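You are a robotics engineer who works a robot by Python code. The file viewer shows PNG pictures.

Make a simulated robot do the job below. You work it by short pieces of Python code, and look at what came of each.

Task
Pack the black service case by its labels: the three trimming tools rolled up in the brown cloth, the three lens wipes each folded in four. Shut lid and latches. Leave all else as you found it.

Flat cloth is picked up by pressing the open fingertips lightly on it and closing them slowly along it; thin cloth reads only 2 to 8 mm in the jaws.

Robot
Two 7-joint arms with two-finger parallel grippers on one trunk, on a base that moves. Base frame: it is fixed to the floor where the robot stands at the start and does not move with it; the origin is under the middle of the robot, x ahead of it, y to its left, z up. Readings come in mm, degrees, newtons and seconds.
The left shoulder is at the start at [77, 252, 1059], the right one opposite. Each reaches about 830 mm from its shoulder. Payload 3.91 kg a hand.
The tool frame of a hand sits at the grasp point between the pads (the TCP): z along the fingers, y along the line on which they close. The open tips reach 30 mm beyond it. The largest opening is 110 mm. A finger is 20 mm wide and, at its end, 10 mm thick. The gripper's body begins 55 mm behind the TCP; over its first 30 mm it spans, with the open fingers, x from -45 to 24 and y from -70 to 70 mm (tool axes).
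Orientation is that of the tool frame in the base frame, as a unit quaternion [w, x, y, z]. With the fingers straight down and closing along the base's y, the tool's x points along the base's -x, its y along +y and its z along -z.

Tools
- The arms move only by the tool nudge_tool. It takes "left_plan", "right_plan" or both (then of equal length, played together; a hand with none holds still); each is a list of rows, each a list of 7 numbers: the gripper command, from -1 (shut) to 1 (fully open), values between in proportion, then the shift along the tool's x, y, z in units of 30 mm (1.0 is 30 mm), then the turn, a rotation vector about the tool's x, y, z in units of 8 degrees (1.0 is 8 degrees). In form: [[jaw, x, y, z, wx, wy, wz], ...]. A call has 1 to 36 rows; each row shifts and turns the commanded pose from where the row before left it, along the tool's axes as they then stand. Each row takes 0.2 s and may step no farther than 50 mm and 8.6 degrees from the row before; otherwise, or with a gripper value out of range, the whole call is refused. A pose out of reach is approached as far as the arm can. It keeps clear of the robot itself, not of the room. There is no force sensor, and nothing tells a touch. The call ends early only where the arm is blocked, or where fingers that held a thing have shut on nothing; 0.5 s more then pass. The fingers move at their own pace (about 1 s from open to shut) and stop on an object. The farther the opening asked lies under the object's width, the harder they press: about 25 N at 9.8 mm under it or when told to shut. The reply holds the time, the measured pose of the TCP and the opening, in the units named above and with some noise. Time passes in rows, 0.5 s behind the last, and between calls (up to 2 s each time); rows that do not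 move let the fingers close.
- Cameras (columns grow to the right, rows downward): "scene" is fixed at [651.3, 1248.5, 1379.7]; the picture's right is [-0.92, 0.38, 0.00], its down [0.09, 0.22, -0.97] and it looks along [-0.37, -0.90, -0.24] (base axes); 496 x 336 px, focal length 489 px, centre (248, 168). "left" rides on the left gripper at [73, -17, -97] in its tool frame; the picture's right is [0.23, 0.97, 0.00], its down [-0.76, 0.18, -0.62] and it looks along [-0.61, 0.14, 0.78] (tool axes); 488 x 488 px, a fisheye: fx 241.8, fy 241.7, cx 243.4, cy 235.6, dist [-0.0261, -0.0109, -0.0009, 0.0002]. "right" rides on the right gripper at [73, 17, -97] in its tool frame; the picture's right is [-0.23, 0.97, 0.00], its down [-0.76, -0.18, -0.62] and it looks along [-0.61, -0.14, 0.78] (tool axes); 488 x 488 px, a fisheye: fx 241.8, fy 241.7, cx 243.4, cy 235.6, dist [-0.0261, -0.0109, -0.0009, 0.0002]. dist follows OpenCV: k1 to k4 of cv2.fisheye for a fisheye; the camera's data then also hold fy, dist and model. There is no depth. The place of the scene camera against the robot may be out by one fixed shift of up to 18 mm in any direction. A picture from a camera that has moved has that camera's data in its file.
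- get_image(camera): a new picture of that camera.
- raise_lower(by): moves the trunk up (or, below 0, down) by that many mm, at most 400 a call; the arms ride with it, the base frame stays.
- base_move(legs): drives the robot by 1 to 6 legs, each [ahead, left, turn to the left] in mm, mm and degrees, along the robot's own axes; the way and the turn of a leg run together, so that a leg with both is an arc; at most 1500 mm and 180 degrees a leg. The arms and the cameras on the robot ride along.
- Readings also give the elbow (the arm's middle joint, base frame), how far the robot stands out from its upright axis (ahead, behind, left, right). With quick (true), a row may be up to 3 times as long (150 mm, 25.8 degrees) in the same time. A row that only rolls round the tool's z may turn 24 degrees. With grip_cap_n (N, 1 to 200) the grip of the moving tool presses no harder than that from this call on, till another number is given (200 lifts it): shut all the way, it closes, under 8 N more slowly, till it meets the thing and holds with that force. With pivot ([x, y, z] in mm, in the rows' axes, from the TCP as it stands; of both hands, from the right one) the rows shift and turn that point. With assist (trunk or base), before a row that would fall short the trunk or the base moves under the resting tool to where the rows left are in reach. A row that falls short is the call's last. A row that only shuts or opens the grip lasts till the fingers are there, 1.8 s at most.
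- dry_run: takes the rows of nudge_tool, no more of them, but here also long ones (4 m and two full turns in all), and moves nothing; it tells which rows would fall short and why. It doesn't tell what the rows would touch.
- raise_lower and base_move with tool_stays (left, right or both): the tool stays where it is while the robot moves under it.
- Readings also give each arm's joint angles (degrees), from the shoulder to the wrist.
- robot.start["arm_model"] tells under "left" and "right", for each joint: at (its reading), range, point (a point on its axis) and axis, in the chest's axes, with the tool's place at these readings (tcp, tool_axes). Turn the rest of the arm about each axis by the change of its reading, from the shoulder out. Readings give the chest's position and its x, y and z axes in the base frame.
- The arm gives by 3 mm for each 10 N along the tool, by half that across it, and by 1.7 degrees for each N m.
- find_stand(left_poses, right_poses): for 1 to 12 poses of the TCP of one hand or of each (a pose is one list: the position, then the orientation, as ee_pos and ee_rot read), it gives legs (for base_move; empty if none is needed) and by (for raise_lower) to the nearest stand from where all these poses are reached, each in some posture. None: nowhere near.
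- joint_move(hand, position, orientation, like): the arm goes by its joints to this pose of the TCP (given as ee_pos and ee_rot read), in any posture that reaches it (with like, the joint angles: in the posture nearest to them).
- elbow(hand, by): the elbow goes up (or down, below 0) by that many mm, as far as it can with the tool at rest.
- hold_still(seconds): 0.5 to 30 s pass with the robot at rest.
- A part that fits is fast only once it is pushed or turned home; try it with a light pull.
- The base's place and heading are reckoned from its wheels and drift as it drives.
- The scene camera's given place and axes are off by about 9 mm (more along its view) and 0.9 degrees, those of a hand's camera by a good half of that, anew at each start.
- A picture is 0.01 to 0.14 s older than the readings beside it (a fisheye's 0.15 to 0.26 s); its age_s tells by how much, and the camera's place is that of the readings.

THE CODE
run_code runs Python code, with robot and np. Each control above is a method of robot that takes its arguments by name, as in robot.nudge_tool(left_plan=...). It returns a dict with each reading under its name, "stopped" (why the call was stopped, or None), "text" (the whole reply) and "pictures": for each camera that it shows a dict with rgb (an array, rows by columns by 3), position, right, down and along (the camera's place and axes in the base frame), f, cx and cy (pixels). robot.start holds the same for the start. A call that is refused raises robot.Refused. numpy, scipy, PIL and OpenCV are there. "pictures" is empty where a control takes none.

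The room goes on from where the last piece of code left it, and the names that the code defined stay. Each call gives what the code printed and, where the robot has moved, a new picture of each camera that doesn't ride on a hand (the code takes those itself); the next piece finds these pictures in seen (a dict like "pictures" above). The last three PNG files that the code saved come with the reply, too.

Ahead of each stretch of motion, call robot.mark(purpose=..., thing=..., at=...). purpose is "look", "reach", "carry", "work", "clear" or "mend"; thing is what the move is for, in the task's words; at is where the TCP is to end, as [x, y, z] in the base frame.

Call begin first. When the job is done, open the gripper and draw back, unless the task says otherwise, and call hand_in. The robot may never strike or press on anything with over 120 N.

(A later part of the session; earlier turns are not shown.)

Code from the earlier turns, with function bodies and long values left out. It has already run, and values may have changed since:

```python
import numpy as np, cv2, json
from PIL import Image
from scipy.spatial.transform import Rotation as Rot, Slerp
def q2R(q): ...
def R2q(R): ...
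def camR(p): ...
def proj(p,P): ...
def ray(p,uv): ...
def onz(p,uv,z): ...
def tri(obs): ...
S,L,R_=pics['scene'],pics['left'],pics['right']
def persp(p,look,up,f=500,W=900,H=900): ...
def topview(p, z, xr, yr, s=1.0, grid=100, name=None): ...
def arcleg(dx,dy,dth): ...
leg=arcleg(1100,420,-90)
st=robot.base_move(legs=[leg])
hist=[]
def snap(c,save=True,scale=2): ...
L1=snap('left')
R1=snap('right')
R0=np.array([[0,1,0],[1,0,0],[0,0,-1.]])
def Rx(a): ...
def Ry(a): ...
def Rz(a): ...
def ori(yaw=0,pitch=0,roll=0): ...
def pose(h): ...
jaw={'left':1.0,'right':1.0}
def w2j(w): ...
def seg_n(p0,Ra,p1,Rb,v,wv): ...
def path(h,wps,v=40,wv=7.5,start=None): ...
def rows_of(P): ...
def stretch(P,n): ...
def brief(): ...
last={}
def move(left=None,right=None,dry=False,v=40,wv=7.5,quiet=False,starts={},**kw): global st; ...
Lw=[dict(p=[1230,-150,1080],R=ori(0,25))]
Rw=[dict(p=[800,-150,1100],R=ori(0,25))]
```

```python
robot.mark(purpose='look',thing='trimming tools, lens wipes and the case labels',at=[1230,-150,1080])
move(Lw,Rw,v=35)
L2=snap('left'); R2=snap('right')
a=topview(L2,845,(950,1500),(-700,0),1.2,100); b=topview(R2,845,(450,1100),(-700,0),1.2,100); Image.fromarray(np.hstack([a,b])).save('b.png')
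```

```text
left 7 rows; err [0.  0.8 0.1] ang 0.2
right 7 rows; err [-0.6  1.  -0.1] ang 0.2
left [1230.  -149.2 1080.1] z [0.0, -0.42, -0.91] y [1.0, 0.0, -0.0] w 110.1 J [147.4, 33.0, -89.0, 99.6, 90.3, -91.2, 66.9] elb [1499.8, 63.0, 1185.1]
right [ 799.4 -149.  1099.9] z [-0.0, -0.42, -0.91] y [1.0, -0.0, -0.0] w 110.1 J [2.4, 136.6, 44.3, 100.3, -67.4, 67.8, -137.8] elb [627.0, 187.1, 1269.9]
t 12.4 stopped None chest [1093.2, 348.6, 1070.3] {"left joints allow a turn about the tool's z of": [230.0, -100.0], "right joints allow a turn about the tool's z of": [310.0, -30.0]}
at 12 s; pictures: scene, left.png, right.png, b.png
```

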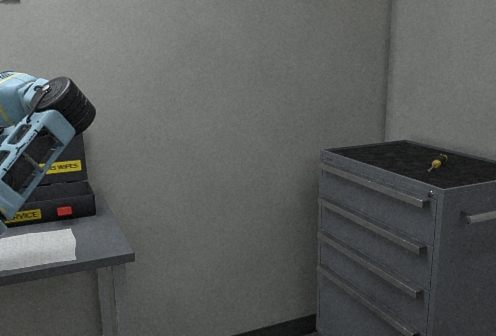

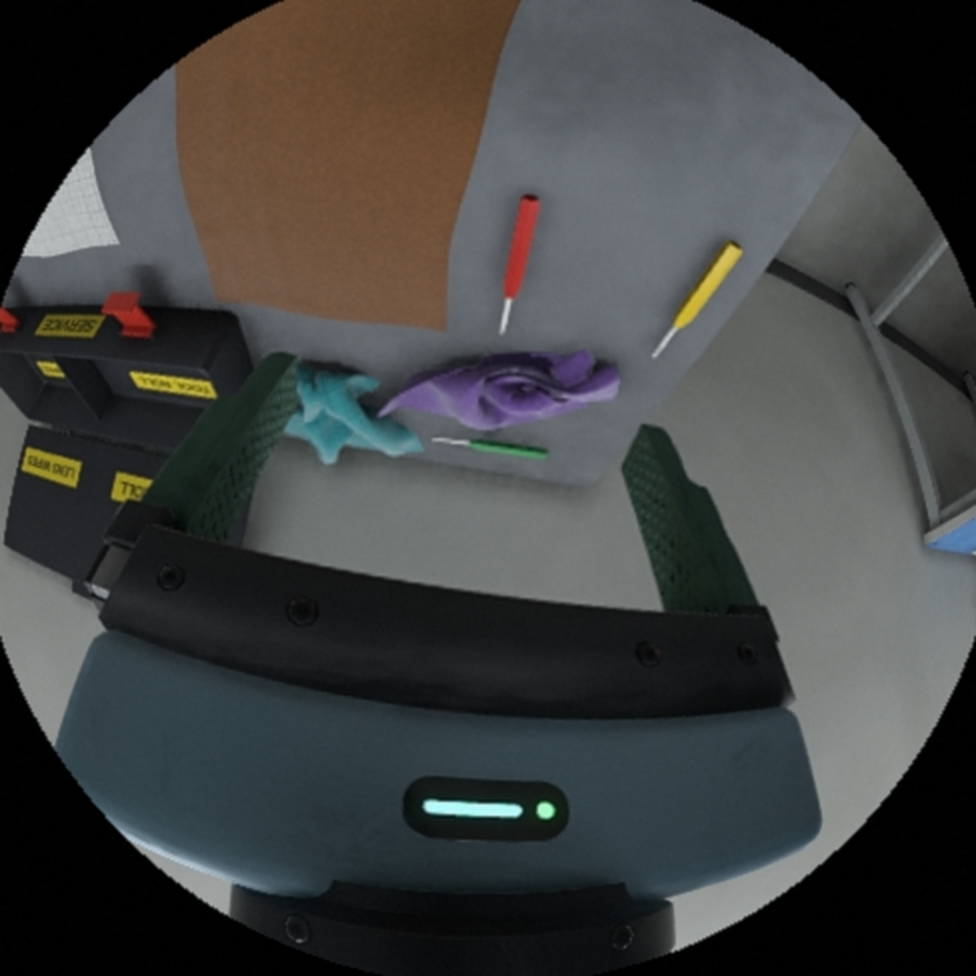

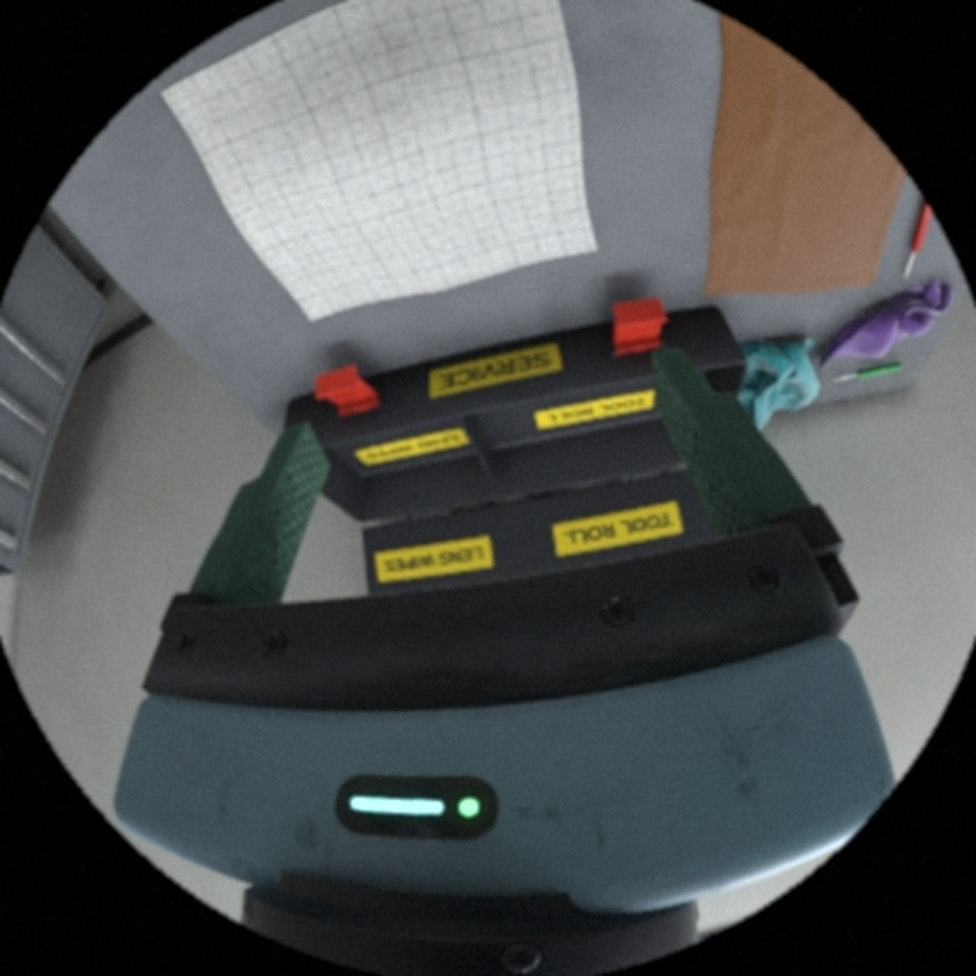

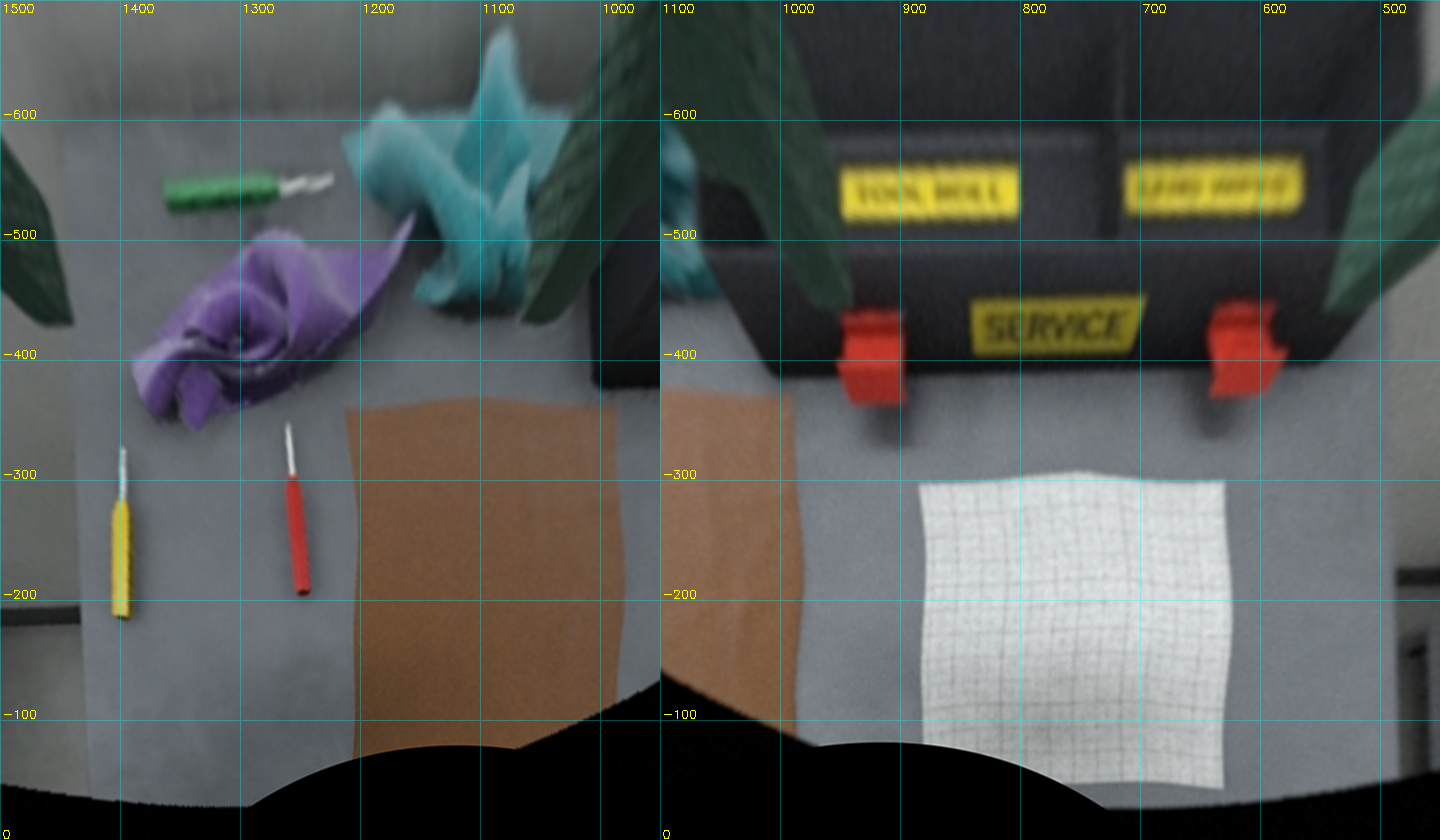

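```python
def ony(p,uv,y):
    d=ray(p,uv); o=np.asarray(p['position'],float); return o+d*(y-o[1])/d[1]
for nm,uv,y in [('chest bottom front',(322,282),120),('handle',(258,217),0),('chest front top',(245,187),100),('knee',(236,333),170),('knee2',(262,315),-100),('head front',(173,44),60)]:
    print(nm,ony(S,uv,y))
def crop(p,box,s,name=None,gain=1.0,gamma=1.0,step=10):
    x0,y0,x1,y1=box
    im=cv2.resize(p['rgb'][y0:y1,x0:x1],None,fx=s,fy=s,interpolation=cv2.INTER_CUBIC).astype(float)
    im=np.clip(255*(im*gain/255)**gamma,0,255).astype(np.uint8).copy()
    for x in range((x0//step+1)*step,x1,step):
        u=int((x-x0+0.5)*s); cv2.line(im,(u,0),(u,6),(255,255,0),1)
        if x%(2*step)==0: cv2.putText(im,str(x),(u-12,18),0,0.4,(255,255,0),1)
    for y in range((y0//step+1)*step,y1,step):
        v=int((y-y0+0.5)*s); cv2.line(im,(0,v),(6,v),(255,255,0),1)
        if y%(2*step)==0: cv2.putText(im,str(y),(8,v+4),0,0.4,(255,255,0),1)
    if name: Image.fromarray(im).save(name)
    return im
def avg(c,n=6):
    ps=[robot.get_image(camera=c)['pictures'][c] for _ in range(n)]
    p=dict(ps[-1]); p['rgb']=np.mean([q['rgb'] for q in ps],0).round().astype(np.uint8)
    for k in ('position','right','down','along'): p[k]=np.mean([q[k] for q in ps],0)
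    hist.append((c,p)); return p
L2=avg('left'); R2=avg('right')
crop(L2,(0,130,160,300),6,'a.png',gamma=0.55); crop(R2,(130,135,400,305),5,'b.png',gamma=0.55); crop(L2,(130,85,390,250),5,'c.png',gamma=0.8)
```

```text
chest bottom front [-46.6 120.  714.9]
handle [106.4   0.  896.8]
chest front top [ 187.8  100.  1024. ]
knee [242.4 170.  646.6]
knee2 [  46.2 -100.   508.3]
head front [ 357.6   60.  1388.9]
at 12 s; pictures: a.png, b.png, c.png
```

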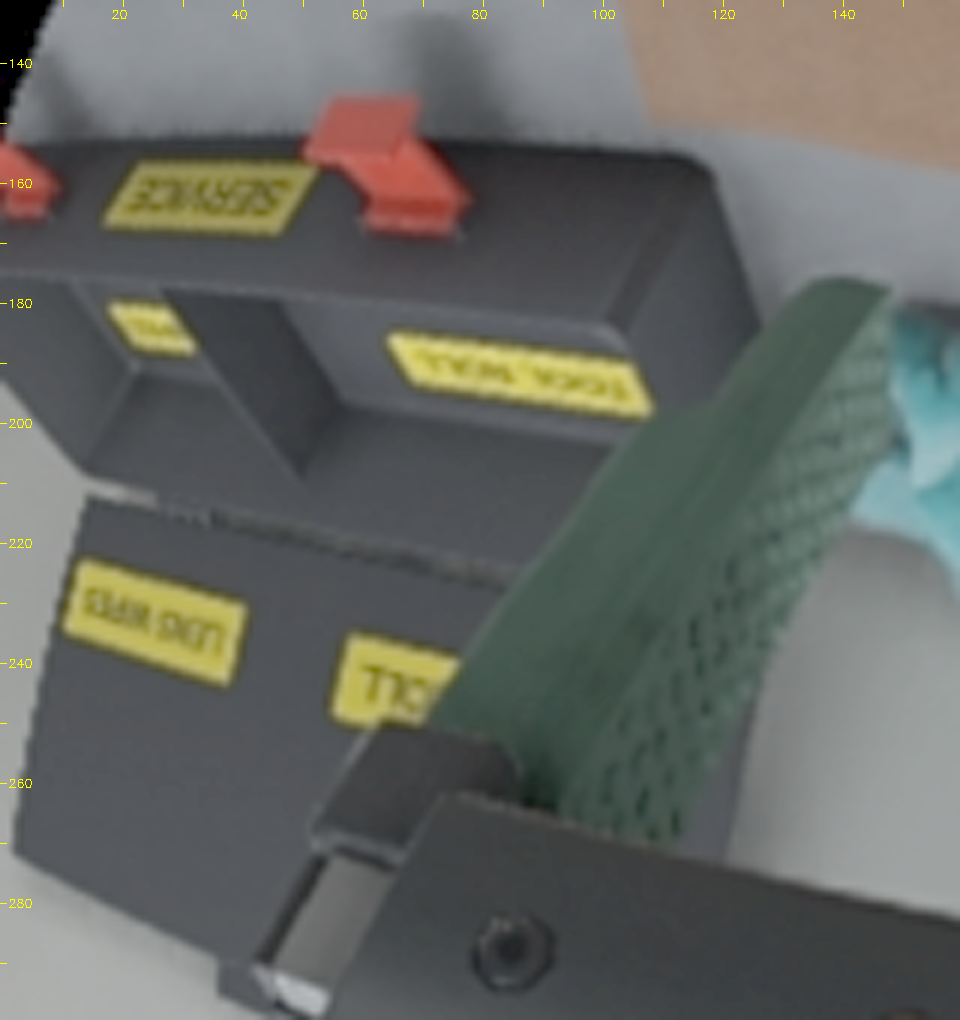

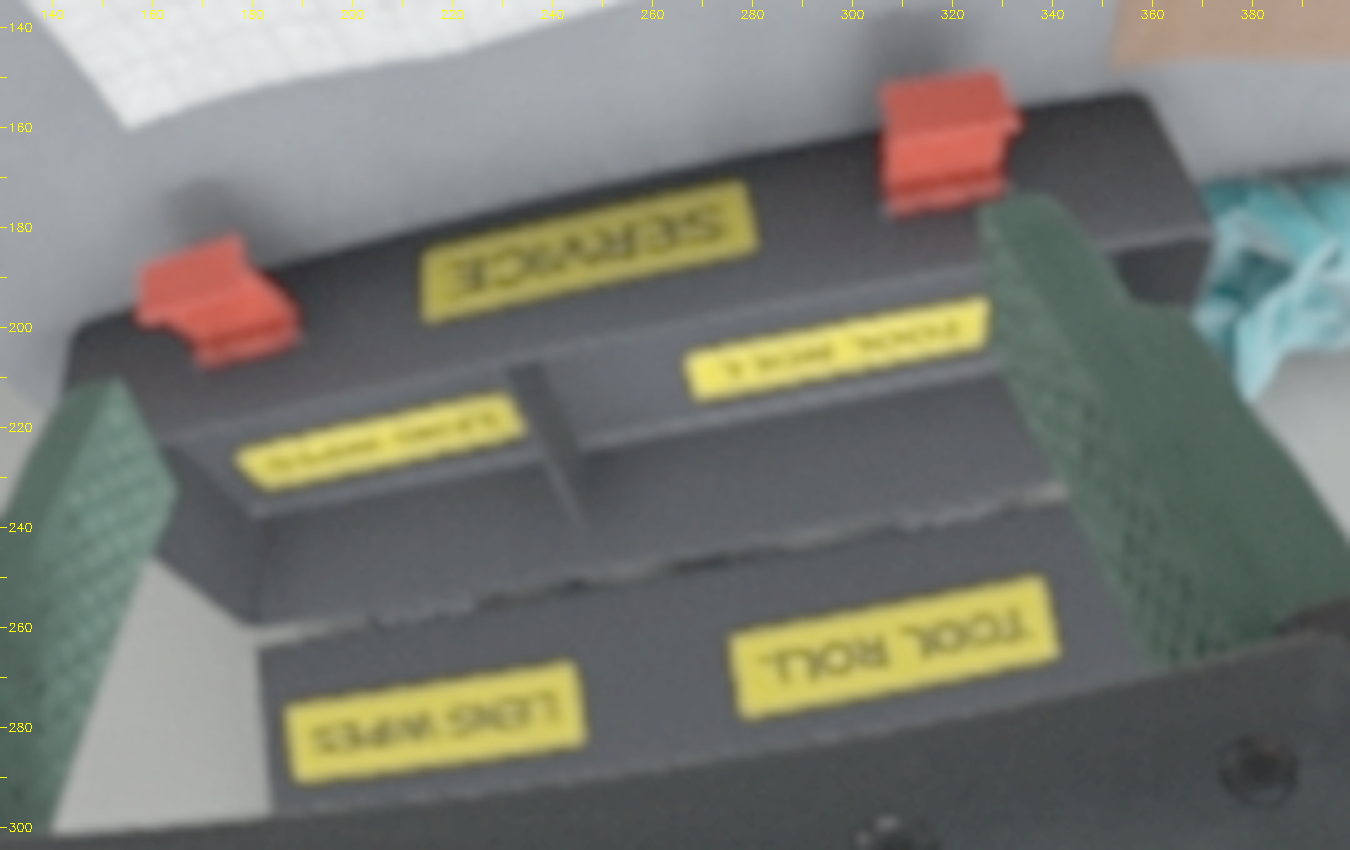

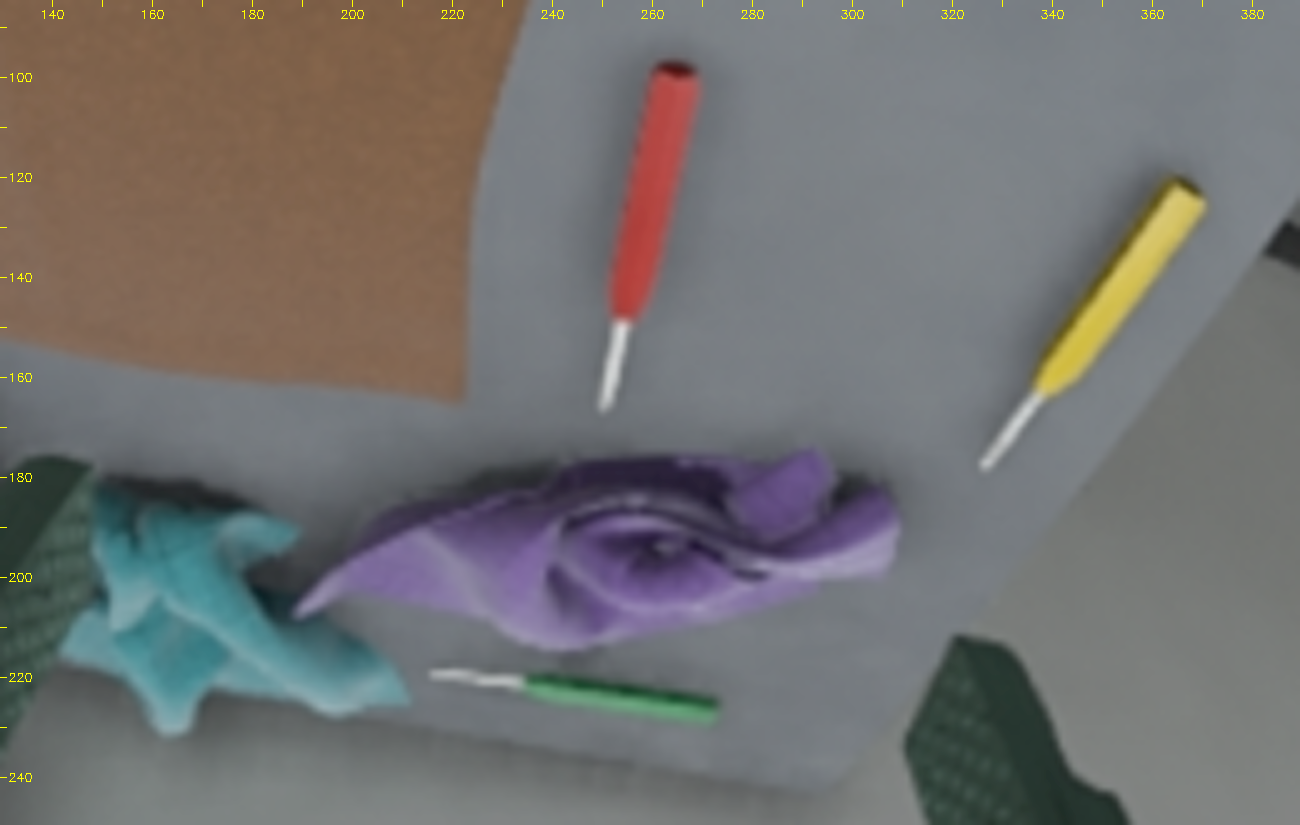

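```python
for nm,a,b in [('lab1',(13,222.5),(186.5,276)),('lab2',(41,230),(244.5,267)),('lab3',(38,243.5),(246.5,283.5)),('lab4',(10.5,235),(188.5,291)),('lid bottom',(14.5,212.5),(181.3,264.3)),('rear rim',(14,208.5),(179,259.5)),('front rim',(101,184),(371,181.5)),('div top',(50,209),(246.5,240)),('div floor',(55.5,197),(245.5,225)),('floor corner',(23,191),(181,237.5)),('div front',(27,177.5),(231,207.5)),('latch tip a',(56,145.5),(306,152)),('latch tip b',(69,145.5),(329,149)),('latch knee a',(50.5,155),(306,161)),('latch knee b',(66,155),(333.5,159)),('latch hinge a',(60,167),(306.5,177.5)),('latch hinge b',(76,168.5),(330.5,172.5)),('brown BR',(108,150),(352.5,147.5)),('brown BL',(222.5,165.5),(438,141)),('wipe BL',(60,122),(299,125)),('green end',(273,227),(450,184.5)),('serv',(46.5,168.5),(281,184))]:
    print(nm,tri([(L2,a),(R2,b)]))
print('lid top',tri([(L2,(2,271)),(S,(81,126))]))
for nm,uv in [('red end',(264.5,98)),('red neck',(254.3,149)),('red tip',(250.3,167)),('yel end',(367,122.5)),('yel neck',(338,163)),('yel tip',(326,178.5)),('green end',(273,227)),('green neck',(234.5,221.5)),('green tip',(215.5,219.3))]:
    print(nm,onz(L2,uv,851))
print('table back corner',onz(L2,(297,243),845),onz(L2,(230,234),845))
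print('yellow tri',tri([(L2,(367,122.5)),(L1,(397,252.5))]),'red tip',tri([(L2,(250.3,167)),(L1,(310,296))]),'brown BL',tri([(L2,(222.5,165.5)),(L1,(288,297))]))
```

```text
lab1 (array([ 563.1, -598.5,  956.7]), [2.4, 2.4])
lab2 (array([ 720.9, -592.4,  957.2]), [3.0, 3.0])
lab3 (array([ 719.7, -603.5,  995.9]), [3.6, 3.6])
lab4 (array([ 563. , -610.1,  995.3]), [2.0, 2.0])
lid bottom (array([ 548.3, -597.4,  922.2]), [2.0, 2.0])
rear rim (array([ 546. , -587.9,  912.1]), [1.2, 1.2])
front rim (array([1001.7, -380.2,  918.1]), [4.1, 4.1])
div top (array([ 735.5, -576.5,  893.8]), [2.6, 2.6])
div floor (array([ 737.8, -573. ,  853.7]), [2.1, 2.1])
floor corner (array([ 550.8, -587.2,  845.4]), [2.7, 2.7])
div front (array([ 735.7, -423.5,  894.7]), [1.6, 1.6])
latch tip a (array([ 887. , -324.9,  880. ]), [2.6, 2.6])
latch tip b (array([ 925.8, -322. ,  882.5]), [3.3, 3.3])
latch knee a (array([ 882.6, -329.6,  898.1]), [0.7, 0.7])
latch knee b (array([ 928. , -327.8,  900.7]), [3.3, 3.3])
latch hinge a (array([ 884.1, -375.2,  892.9]), [3.0, 3.0])
latch hinge b (array([ 929.5, -374.5,  892. ]), [2.1, 2.1])
brown BR (array([ 988.7, -362.5,  848.3]), [2.3, 2.3])
brown BL (array([1213.1, -353.7,  853. ]), [2.1, 2.1])
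wipe BL (array([ 885.3, -293.9,  845.8]), [2.3, 2.3])
green end (array([1359.9, -528.6,  856.5]), [6.4, 6.4])
serv (array([ 837.6, -382.2,  893.3]), [1.9, 1.9])
lid top (array([ 541.9, -641.7, 1106. ]), [6.1, 6.1])
red end [1246.2 -202.6  851. ]
red neck [1256.2 -299.1  851. ]
red tip [1259.9 -342.1  851. ]
yel end [1394.3 -183.7  851. ]
yel neck [1394.9 -278.4  851. ]
yel tip [1394.2 -322.3  851. ]
green end [1359.9 -525.5  851. ]
green neck [1267.3 -534.7  851. ]
green tip [1222.3 -541.1  851. ]
table back corner [1452.6 -594.7  845. ] [1268.7 -614.5  845. ]
yellow tri (array([1394.6, -182.9,  850.7]), [0.9, 0.9]) red tip (array([1260.4, -341.8,  848.6]), [2.0, 2.0]) brown BL (array([1213.4, -352.8,  848.3]), [2.0, 2.0])
at 12 s; pictures: none, as the robot has not moved
```

```python
print('legs',onz(R1,(365,104),0),onz(R1,(208,135),0),onz(L1,(311,114),0),onz(L1,(134,91),0),onz(L1,(446,153),0))
print('left knee',tri([(L,(325,22)),(R_,(367,33))]),'right knee',tri([(L,(243,3)),(R_,(298,32))]))
print('foot',onz(L,(297,33),0),onz(L,(247,20),0))
def P7(p,R): return [float(x) for x in p]+R2q(R)
lp=[P7([1315,-530,875],ori(-85)),P7([1250,-245,875],ori(-5)),P7([1394,-230,875],ori(0)),P7([1110,-290,875],ori(-90))]
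print(robot.find_stand(left_poses=lp))
print(robot.find_stand(left_poses=[P7([1315,-530,875],ori(95))]))
print(robot.find_stand(left_poses=[P7([1315,-530,872],Rx(-15)@ori(-85))]))
crop(L,(200,0,370,60),6,'a.png',gamma=0.7); crop(R_,(240,0,410,60),6,'b.png',gamma=0.7); crop(S,(200,180,420,336),5,'c.png',gamma=0.7)
```

```text
legs [1386.1  -95.4    0. ] [ 523.9 -121.5    0. ] [1388.8  -79.9    0. ] [ 527.7 -119.3    0. ] [2368.3   83.     0. ]
left knee (array([148.5, 109.2, 476.8]), [1.0, 1.0]) right knee (array([ 142.3, -113.9,  424.7]), [3.3, 3.3])
foot [101.5 121.1   0. ] [  99.5 -107.4    0. ]
{'stopped': None, 'text': 'legs: [[300.0, 0.0, 0.0]]\nby: 0.0', 'legs': [[300.0, 0.0, 0.0]], 'by': 0.0, 'pictures': {}}
{'stopped': None, 'text': 'legs: [[225.0, 0.0, 0.0], [0.0, 0.0, -30.0]]\nby: 0.0', 'legs': [[225.0, 0.0, 0.0], [0.0, 0.0, -30.0]], 'by': 0.0, 'pictures': {}}
{'stopped': None, 'text': 'legs: [[300.0, 0.0, 0.0]]\nby: 0.0', 'legs': [[300.0, 0.0, 0.0]], 'by': 0.0, 'pictures': {}}
at 12 s; pictures: scene, a.png, b.png, c.png
```

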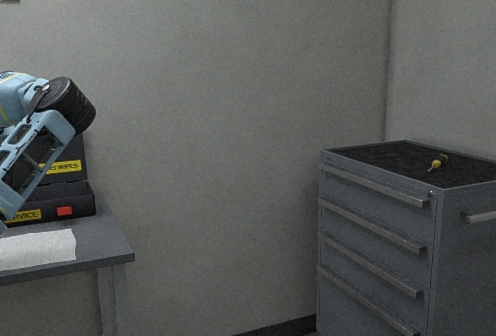

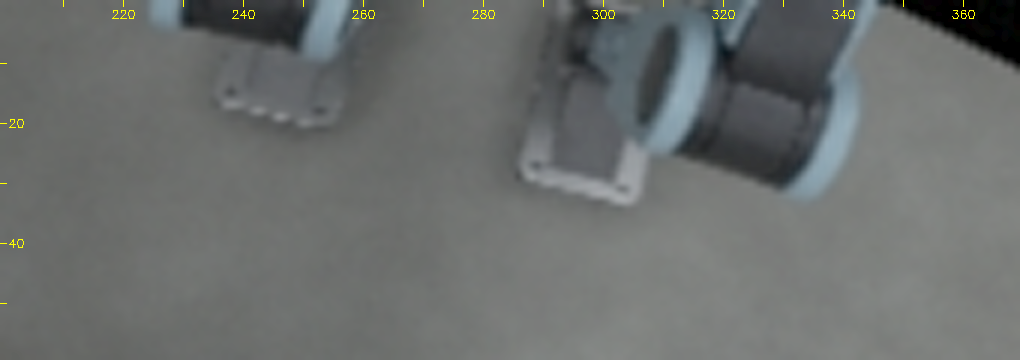

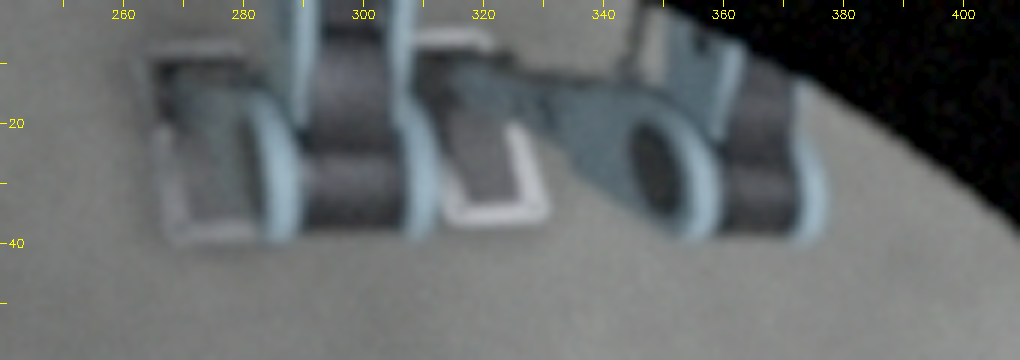

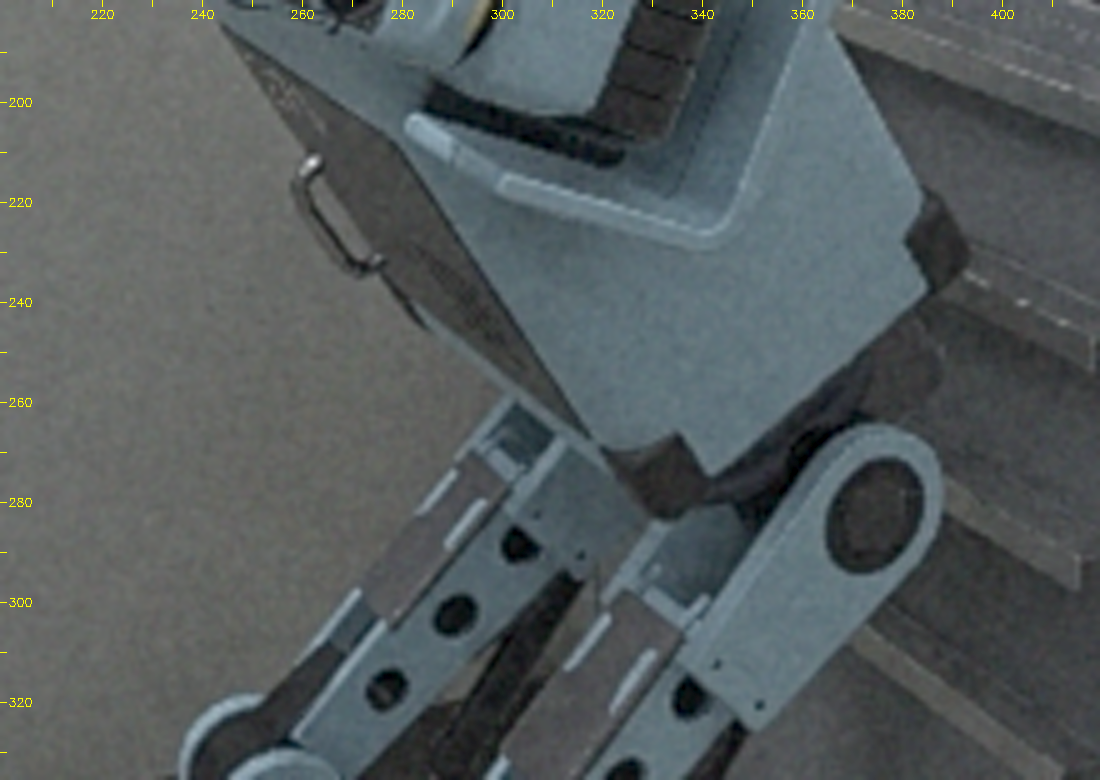

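```python
def longrows(h,poses,shift=(0,0,0)):
    P=[(*pose(h),1.0)]+[(np.array(p,float)+shift,R,1.0) for p,R in poses]
    return rows_of(P)
def dry(h,poses,base=None,show=True):
    sh=np.zeros(3)
    if base is not None:
        b=st['robot x, y, heading']; sh=np.array([b[0]-base[0],b[1]-base[1],0])
    r=robot.dry_run(**{h+'_plan':longrows(h,poses,sh)})
    if show: print(h,base,r['text'])
    return r
for base in [(1130,200),(1130,170),(1130,140)]:
    dry('left',[([1250,-245,950],ori(-5)),([1250,-245,876],ori(-5)),([1115,-290,950],ori(-90)),([1115,-290,880],ori(-90)),([1394,-230,950],ori(0)),([1394,-230,876],ori(0)),([1115,-290,950],ori(-90)),([1315,-530,960],ori(-85)),([1315,-530,876],ori(-85))],base)
    dry('left',[([1165,-340,950],ori(-90)),([1165,-340,876],ori(-90)),([1110,-280,876],Rx(20)@ori(-90)),([1110,-200,900],Rx(-65)@ori(-90)),([1110,-100,900],Rx(-65)@ori(-90))],base)
    dry('right',[([1035,-300,950],ori(45)),([1035,-340,950],ori(90)),([1035,-340,876],ori(90)),([1035,-230,900],Rx(-45)@ori(90))],base)
```

```text
left (1130, 200) left hand would fall short: row 8, 9 (row 8: the arm is stretched; short by 31.0 mm and 0.0 degrees; no clear posture reaches the last pose from here; it does with the base 100.0 mm ahead and 0.0 to the left; it does with the tool turned by [-30.0, -3.0, 0.0] degrees about the base axes; with assist the robot looks for a place from which the rows are in reach)
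left (1130, 200) left hand would fall short: row 5 (row 5: the arm would meet the robot's body; short by 70.0 mm and 0.0 degrees; the last pose is in reach with the trunk moved by 100.0 mm; with assist the robot looks for a place from which the rows are in reach)
right (1130, 200) right hand would fall short: row 1, 2, 3, 4 (row 1: joint 2 at its end (1 is at the shoulder); short by 48.0 mm and 10.0 degrees; another posture of the arm reaches the last pose; with assist the robot looks for a place from which the rows are in reach)
left (1130, 170) every row is in reach
left (1130, 170) left hand would fall short: row 5 (row 5: the arm would meet the robot's body; short by 98.0 mm and 0.0 degrees; the last pose is in reach with the trunk moved by 150.0 mm; with assist the robot looks for a place from which the rows are in reach)
right (1130, 170) right hand would fall short: row 1, 2, 3, 4 (row 1: joint 2 at its end (1 is at the shoulder); short by 35.0 mm and 7.0 degrees; the last pose is in reach with the trunk moved by 50.0 mm; with assist the robot looks for a place from which the rows are in reach)
left (1130, 140) every row is in reach
left (1130, 140) left hand would fall short: row 4, 5 (row 4: the arm would meet the robot's body; short by 11.0 mm and 11.0 degrees; no clear posture reaches the last pose from here; it does with the base -71.0 mm ahead and 71.0 to the left and the trunk moved by 150.0; with assist the robot looks for a place from which the rows are in reach)
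right (1130, 140) right hand would fall short: row 1, 2, 3, 4 (row 1: joint 2 at its end (1 is at the shoulder); short by 24.0 mm and 4.0 degrees; the last pose is in reach with the trunk moved by 100.0 mm; with assist the robot looks for a place from which the rows are in reach)
at 12 s; pictures: scene
```

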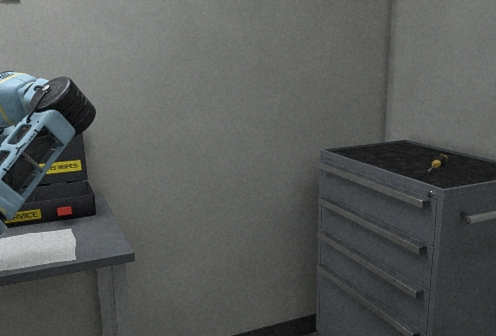

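```python
from scipy.optimize import least_squares
AM=robot.start['arm_model']
def fk_chest(h,q):
    m=AM[h]; R=np.eye(3); t=np.zeros(3); pts=[]
    for i in range(7):
        a=np.array(m['axis'][i]); a/=np.linalg.norm(a); c=np.array(m['point'][i])
        pts.append(R@c+t)
        Ri=Rot.from_rotvec(a*np.radians(q[i]-m['at'][i])).as_matrix()
        t=R@(c-Ri@c)+t; R=R@Ri
    return R@np.array(m['tcp'])+t,R@np.array(m['tool_axes']).T,pts
def chest(): return np.array(st['chest position']),np.array(st['chest axes']).T
def fk(h,q,ch=None):
    c,C=ch or chest(); p,R,pts=fk_chest(h,q); return C@p+c,C@R,[C@x+c for x in pts]
for h in ('left','right'):
    p,R,pts=fk(h,st[h+'_joint angles']); print(p,pose(h)[0],np.degrees(Rot.from_matrix(R.T@pose(h)[1]).magnitude()),np.array(pts))
def ik(h,p,R,q0,ch=None,wq=0.002):
    rg=np.array(AM[h]['range']); q0=np.clip(q0,rg[:,0]+1,rg[:,1]-1)
    def f(q):
        pp,RR,_=fk(h,q,ch); return np.r_[pp-p,np.degrees(Rot.from_matrix(RR.T@R).as_rotvec())*3,wq*(q-q0)]
    s=least_squares(f,q0,bounds=(rg[:,0],rg[:,1]),max_nfev=60); return s.x,np.linalg.norm(s.fun[:6])
def ik_all(h,p,R,ch=None,n=24,seed=0):
    rg=np.array(AM[h]['range']); rs=np.random.RandomState(seed); out=[]
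    for _ in range(n):
        q,e=ik(h,np.array(p,float),R,rg[:,0]+rs.rand(7)*(rg[:,1]-rg[:,0]),ch)
        if e<1: out.append((min(np.min(q-rg[:,0]),np.min(rg[:,1]-q)),q,fk(h,q,ch)[2][3]))
    return sorted(out,key=lambda x:-x[0])
c,C=chest(); ch=(c+[36,-236,0],C)
for h,p,R in [('right',[1035,-340,876],ori(90)),('right',[800,-150,876],ori(0)),('left',[1110,-200,900],Rx(-65)@ori(-90))]:
    print(h,p)
    for m,q,e in ik_all(h,p,R,ch)[:12]: print('  ',round(m),q,e)
```

```text
[1229.9 -149.3 1080.4] [1230.  -149.2 1080.1] 0.06683663953158187 [[1275.1  331.  1059.6]
 [1345.1  330.8 1059.6]
 [1399.2  254.7 1094.9]
 [1500.2   62.6 1184.8]
 [1421.8    3.4 1214.5]
 [1229.9  -69.7 1252.9]
 [1229.8  -92.7 1203. ]]
[ 799.2 -149.  1100. ] [ 799.4 -149.  1099.9] 0.09096831825245665 [[ 911.1  332.4 1059.6]
 [ 841.1  332.6 1059.6]
 [ 772.4  296.6 1122.4]
 [ 627.2  186.6 1270.7]
 [ 670.4   94.4 1284.1]
 [ 799.8  -69.3 1272.4]
 [ 799.6  -92.3 1222.4]]
right [1035, -340, 876]
   11 [ 133.9   25.5 -103.8   98.3  -80.8   79.9  160.5] [ 759.  -211.  1115.1]
   8 [ 106.5   23.8  -68.3   98.4   77.3 -106.7  -20.3] [ 767.3 -209.8  984. ]
   5 [ 103.8   22.7  -64.6   98.4   74.7 -109.6  -21.1] [ 772.7 -208.   970.4]
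right [800, -150, 876]
   0 [  16.2  120.5    6.3  143.5  -80.7   59.8 -123.1] [ 591.7   21.2 1216.1]
   0 [  88.8   82.   -53.1  143.5  -89.8   95.6 -120.1] [ 550.7   29.4 1035.7]
   0 [ 103.5   83.1  -68.7  143.5  -89.3   93.3 -120.1] [ 549.9   29.9 1047.9]
   0 [-49.   96.5  82.6 143.5  91.5 -89.9  59.8] [ 549.6   30.7 1065.9]
   0 [ -7.5 100.   38.5 143.5  93.1 -82.7  59.5] [ 552.4   30.8 1103.2]
   0 [  0.3 102.3  29.7 143.5  93.8 -79.9  59.3] [ 554.9   30.4 1118. ]
   0 [ 15.4 117.2   8.4 143.5  98.2 -63.3  57.5] [ 582.8   23.8 1200. ]
   0 [ 17.2 127.1   2.6 143.5 101.8 -52.9  55.3] [ 612.1   15.8 1246.4]
   0 [  55.1   68.7  -13.6  143.5   86.3 -111.8   59.3] [569.3  21.6 953.4]
   0 [  53.6   65.8  -10.9  143.5  -94.5  115.  -120.9] [575.6  19.1 938.2]
   0 [  53.6   65.8  -10.9  143.5  -94.5  115.  -120.9] [575.6  19.1 938.2]
left [1110, -200, 900]
   10 [ 34.  -13.2 -63.6 133.7 -58.3 -94.7 -61.6] [1278.7   72.8  742.3]
   9 [ 32.1 -14.2 -63.  133.7 -59.2 -92.8 -62.8] [1273.6   83.4  743.4]
   7 [ 28.5 -16.  -61.9 133.7 -60.6 -89.2 -64.8] [1264.1  102.2  746.7]
   5 [ 25.2 -17.7 -61.  133.7 -61.8 -85.8 -66.7] [1255.   119.6  751.1]
   3 [ 21.4 -19.8 -60.  133.7 116.9  81.8 111.2] [1244.2  138.8  758. ]
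   0 [ 15.5 -23.  -58.8 133.7 -64.8 -75.7 -71.8] [1227.7  166.7  771.6]
   0 [ 15.5 -23.  -58.8 133.7 115.2  75.8 108.2] [1227.7  166.5  771.5]
   0 [ 15.5 -23.  -58.8 133.7 -64.8 -75.7 -71.8] [1227.7  166.7  771.6]
   0 [ 15.5 -23.  -58.8 133.7 -64.8 -75.7 -71.8] [1227.7  166.7  771.6]
   0 [ 15.5 -23.  -58.8 133.7 -64.9 -75.7 -71.8] [1227.7  166.7  771.6]
   0 [ 15.5 -23.  -58.8 133.7 -64.8 -75.7 -71.8] [1227.7  166.7  771.6]
at 12 s; pictures: none, as the robot has not moved
```

```python
def base_to(x,y,hd=None,**kw):
    global st
    bx,by,bh=st['robot x, y, heading']; d=Rz(-bh)@np.array([x-bx,y-by,0]); leg=arcleg(d[0],d[1],0 if hd is None else hd-bh)
    st=robot.base_move(legs=[[float(v) for v in leg]],**kw); print(st['text']); return st
robot.mark(purpose='reach',thing='trimming tools',at=[1266,-380,1080])
base_to(1135,170)
L3=avg('left'); R3=avg('right')
def tool2base(h,P):
    p,R=pose(h); return p+np.asarray(P)@R.T
for h,pp in (('left',L3),('right',R3)):
    print(h,proj(pp,tool2base(h,[[10,-55,30],[-10,-55,30],[10,55,30],[-10,55,30],[0,0,0],[0,0,30]])))
def big(p,name,gamma=0.8,s=2):
    im=cv2.resize(p['rgb'],None,fx=s,fy=s,interpolation=cv2.INTER_CUBIC); im=(255*(im/255.)**gamma).astype(np.uint8); Image.fromarray(im).save(name); return im
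big(L3,'left.png'); big(R3,'right.png',0.6); crop(L3,(90,160,370,290),5,'c.png',gamma=0.6)
```

```text
t: 14.5
left_ee_pos: [1270.4, -379.4, 1079.8]
left_ee_rot: [0.154, 0.69, 0.691, -0.152]
left_width: 110.1
left_joint angles: [147.4, 33.0, -89.0, 99.9, 90.0, -91.2, 67.2]
left_elbow: [1540.8, -166.9, 1185.1]
right_ee_pos: [840.5, -379.5, 1100.0]
right_ee_rot: [0.152, 0.692, 0.689, -0.153]
right_width: 110.1
right_joint angles: [2.4, 136.6, 44.4, 100.3, -67.4, 67.7, -137.8]
right_elbow: [668.0, -43.1, 1271.1]
trunk travel left (down, up): [-322.0, 192.0]
robot x, y, heading: [1131.1, 183.7, -90.3]
stands out: [580.0, 310.0, 470.0, 540.0]
chest position: [1134.2, 118.2, 1070.2]
chest axes: [[-0.0041, -0.8439, -0.5365], [1.0, -0.0048, -0.0001], [-0.0025, -0.5365, 0.8439]]
left [[157.8 170.4]
 [156.3 198.8]
 [331.2 206.7]
 [319.3 230.5]
 [244.8 231.3]
 [244.7 201.1]]
right [[156.6 205.7]
 [168.3 229.6]
 [329.6 170.2]
 [330.9 198.6]
 [242.8 230.4]
 [242.9 200.5]]
at 14 s; pictures: scene, left.png, right.png, c.png
```

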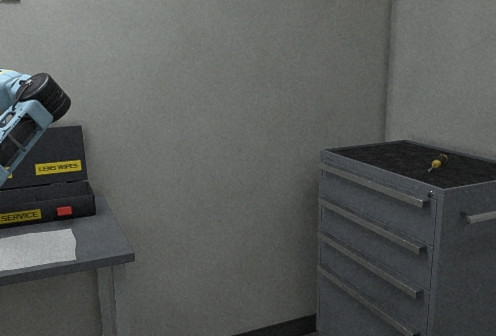

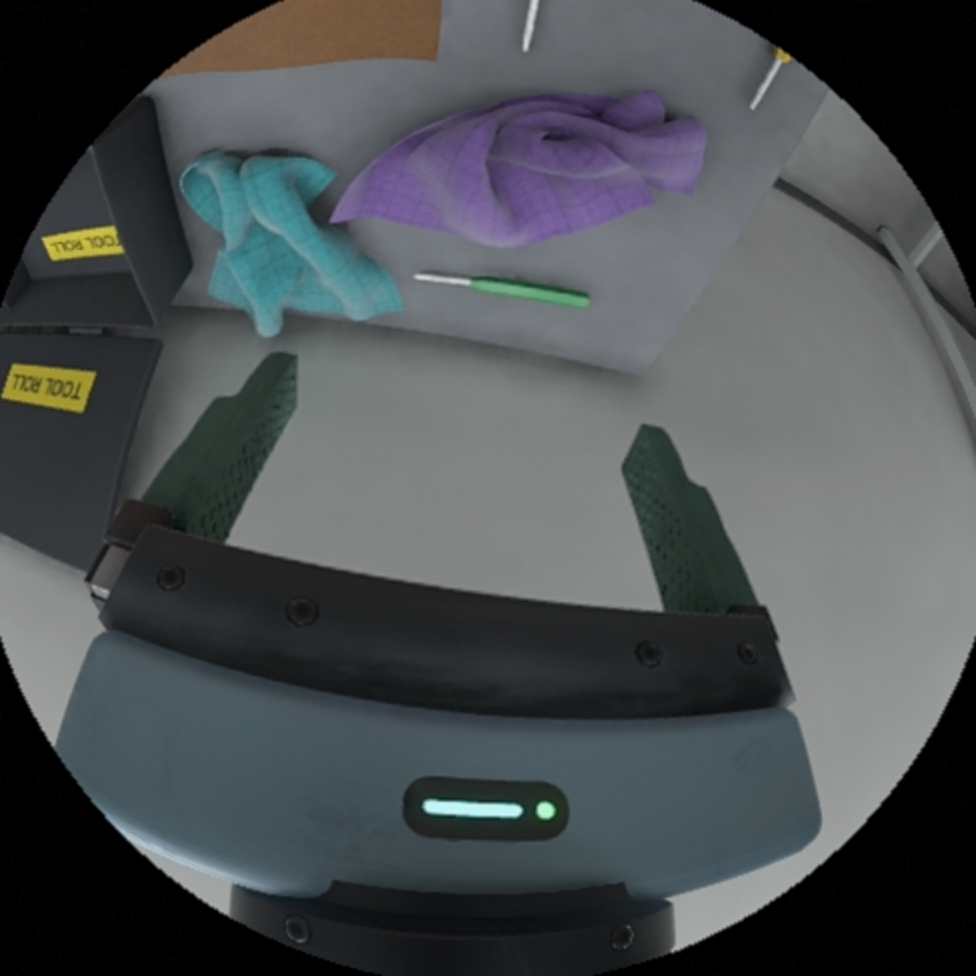

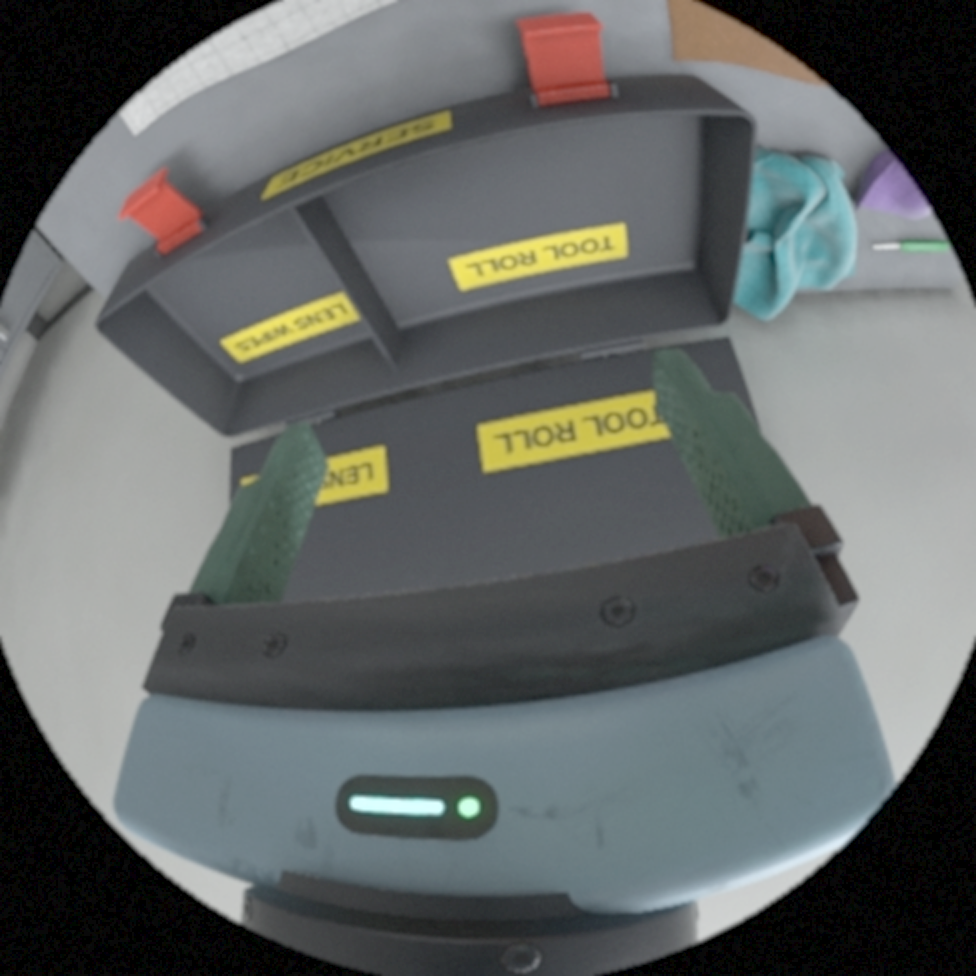

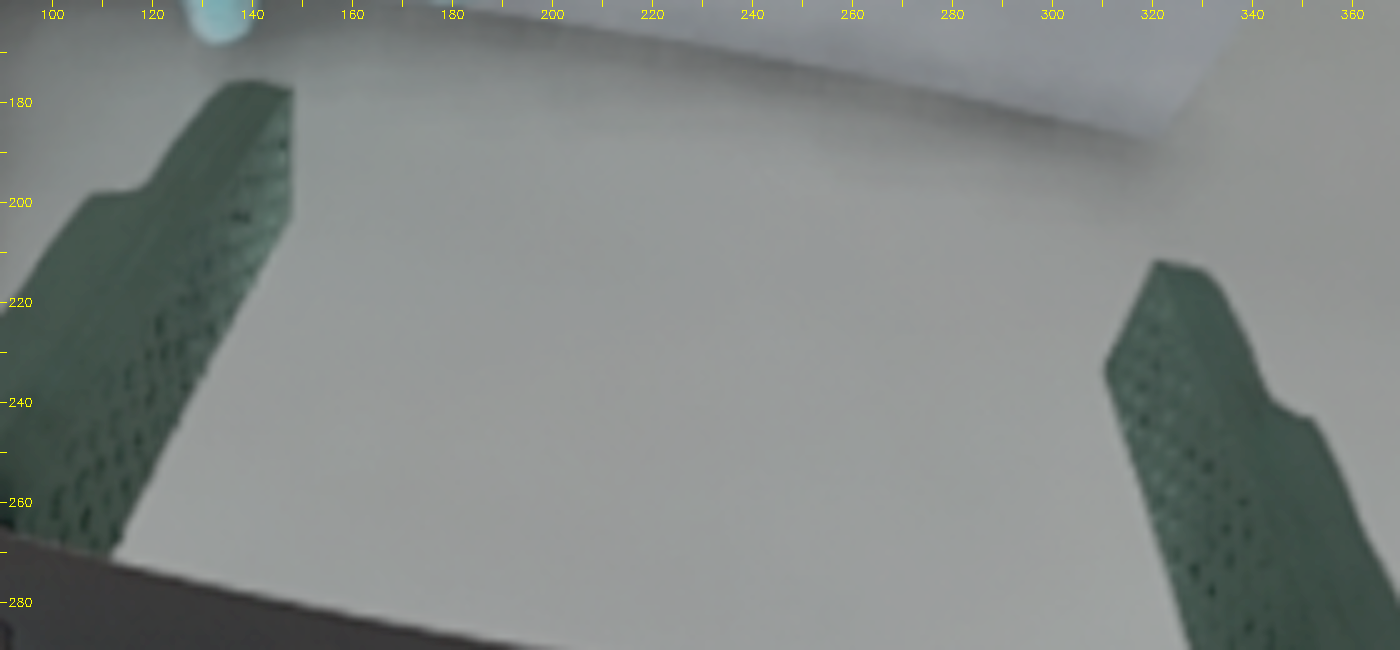

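```python
crop(R3,(90,160,380,290),5,'c.png',gamma=0.6)
crop(L3,(80,30,370,180),5,'a.png',gamma=0.8)
crop(R3,(40,0,400,230),4,'b.png',gamma=0.55)
for h,pp in (('left',L3),('right',R3),):
    p,R=pose(h); print(h,R.T@(pp['position']-p),(R.T@camR(pp)).round(4).tolist())
```

```text
left [ 72.9 -17.5 -97. ] [[0.2283, -0.7592, -0.6095], [0.9736, 0.1797, 0.1408], [0.0026, -0.6256, 0.7802]]
right [ 72.9  17.2 -97.7] [[-0.226, -0.76, -0.6093], [0.9741, -0.1764, -0.1413], [-0.0001, -0.6255, 0.7802]]
at 14 s; pictures: c.png, a.png, b.png
```

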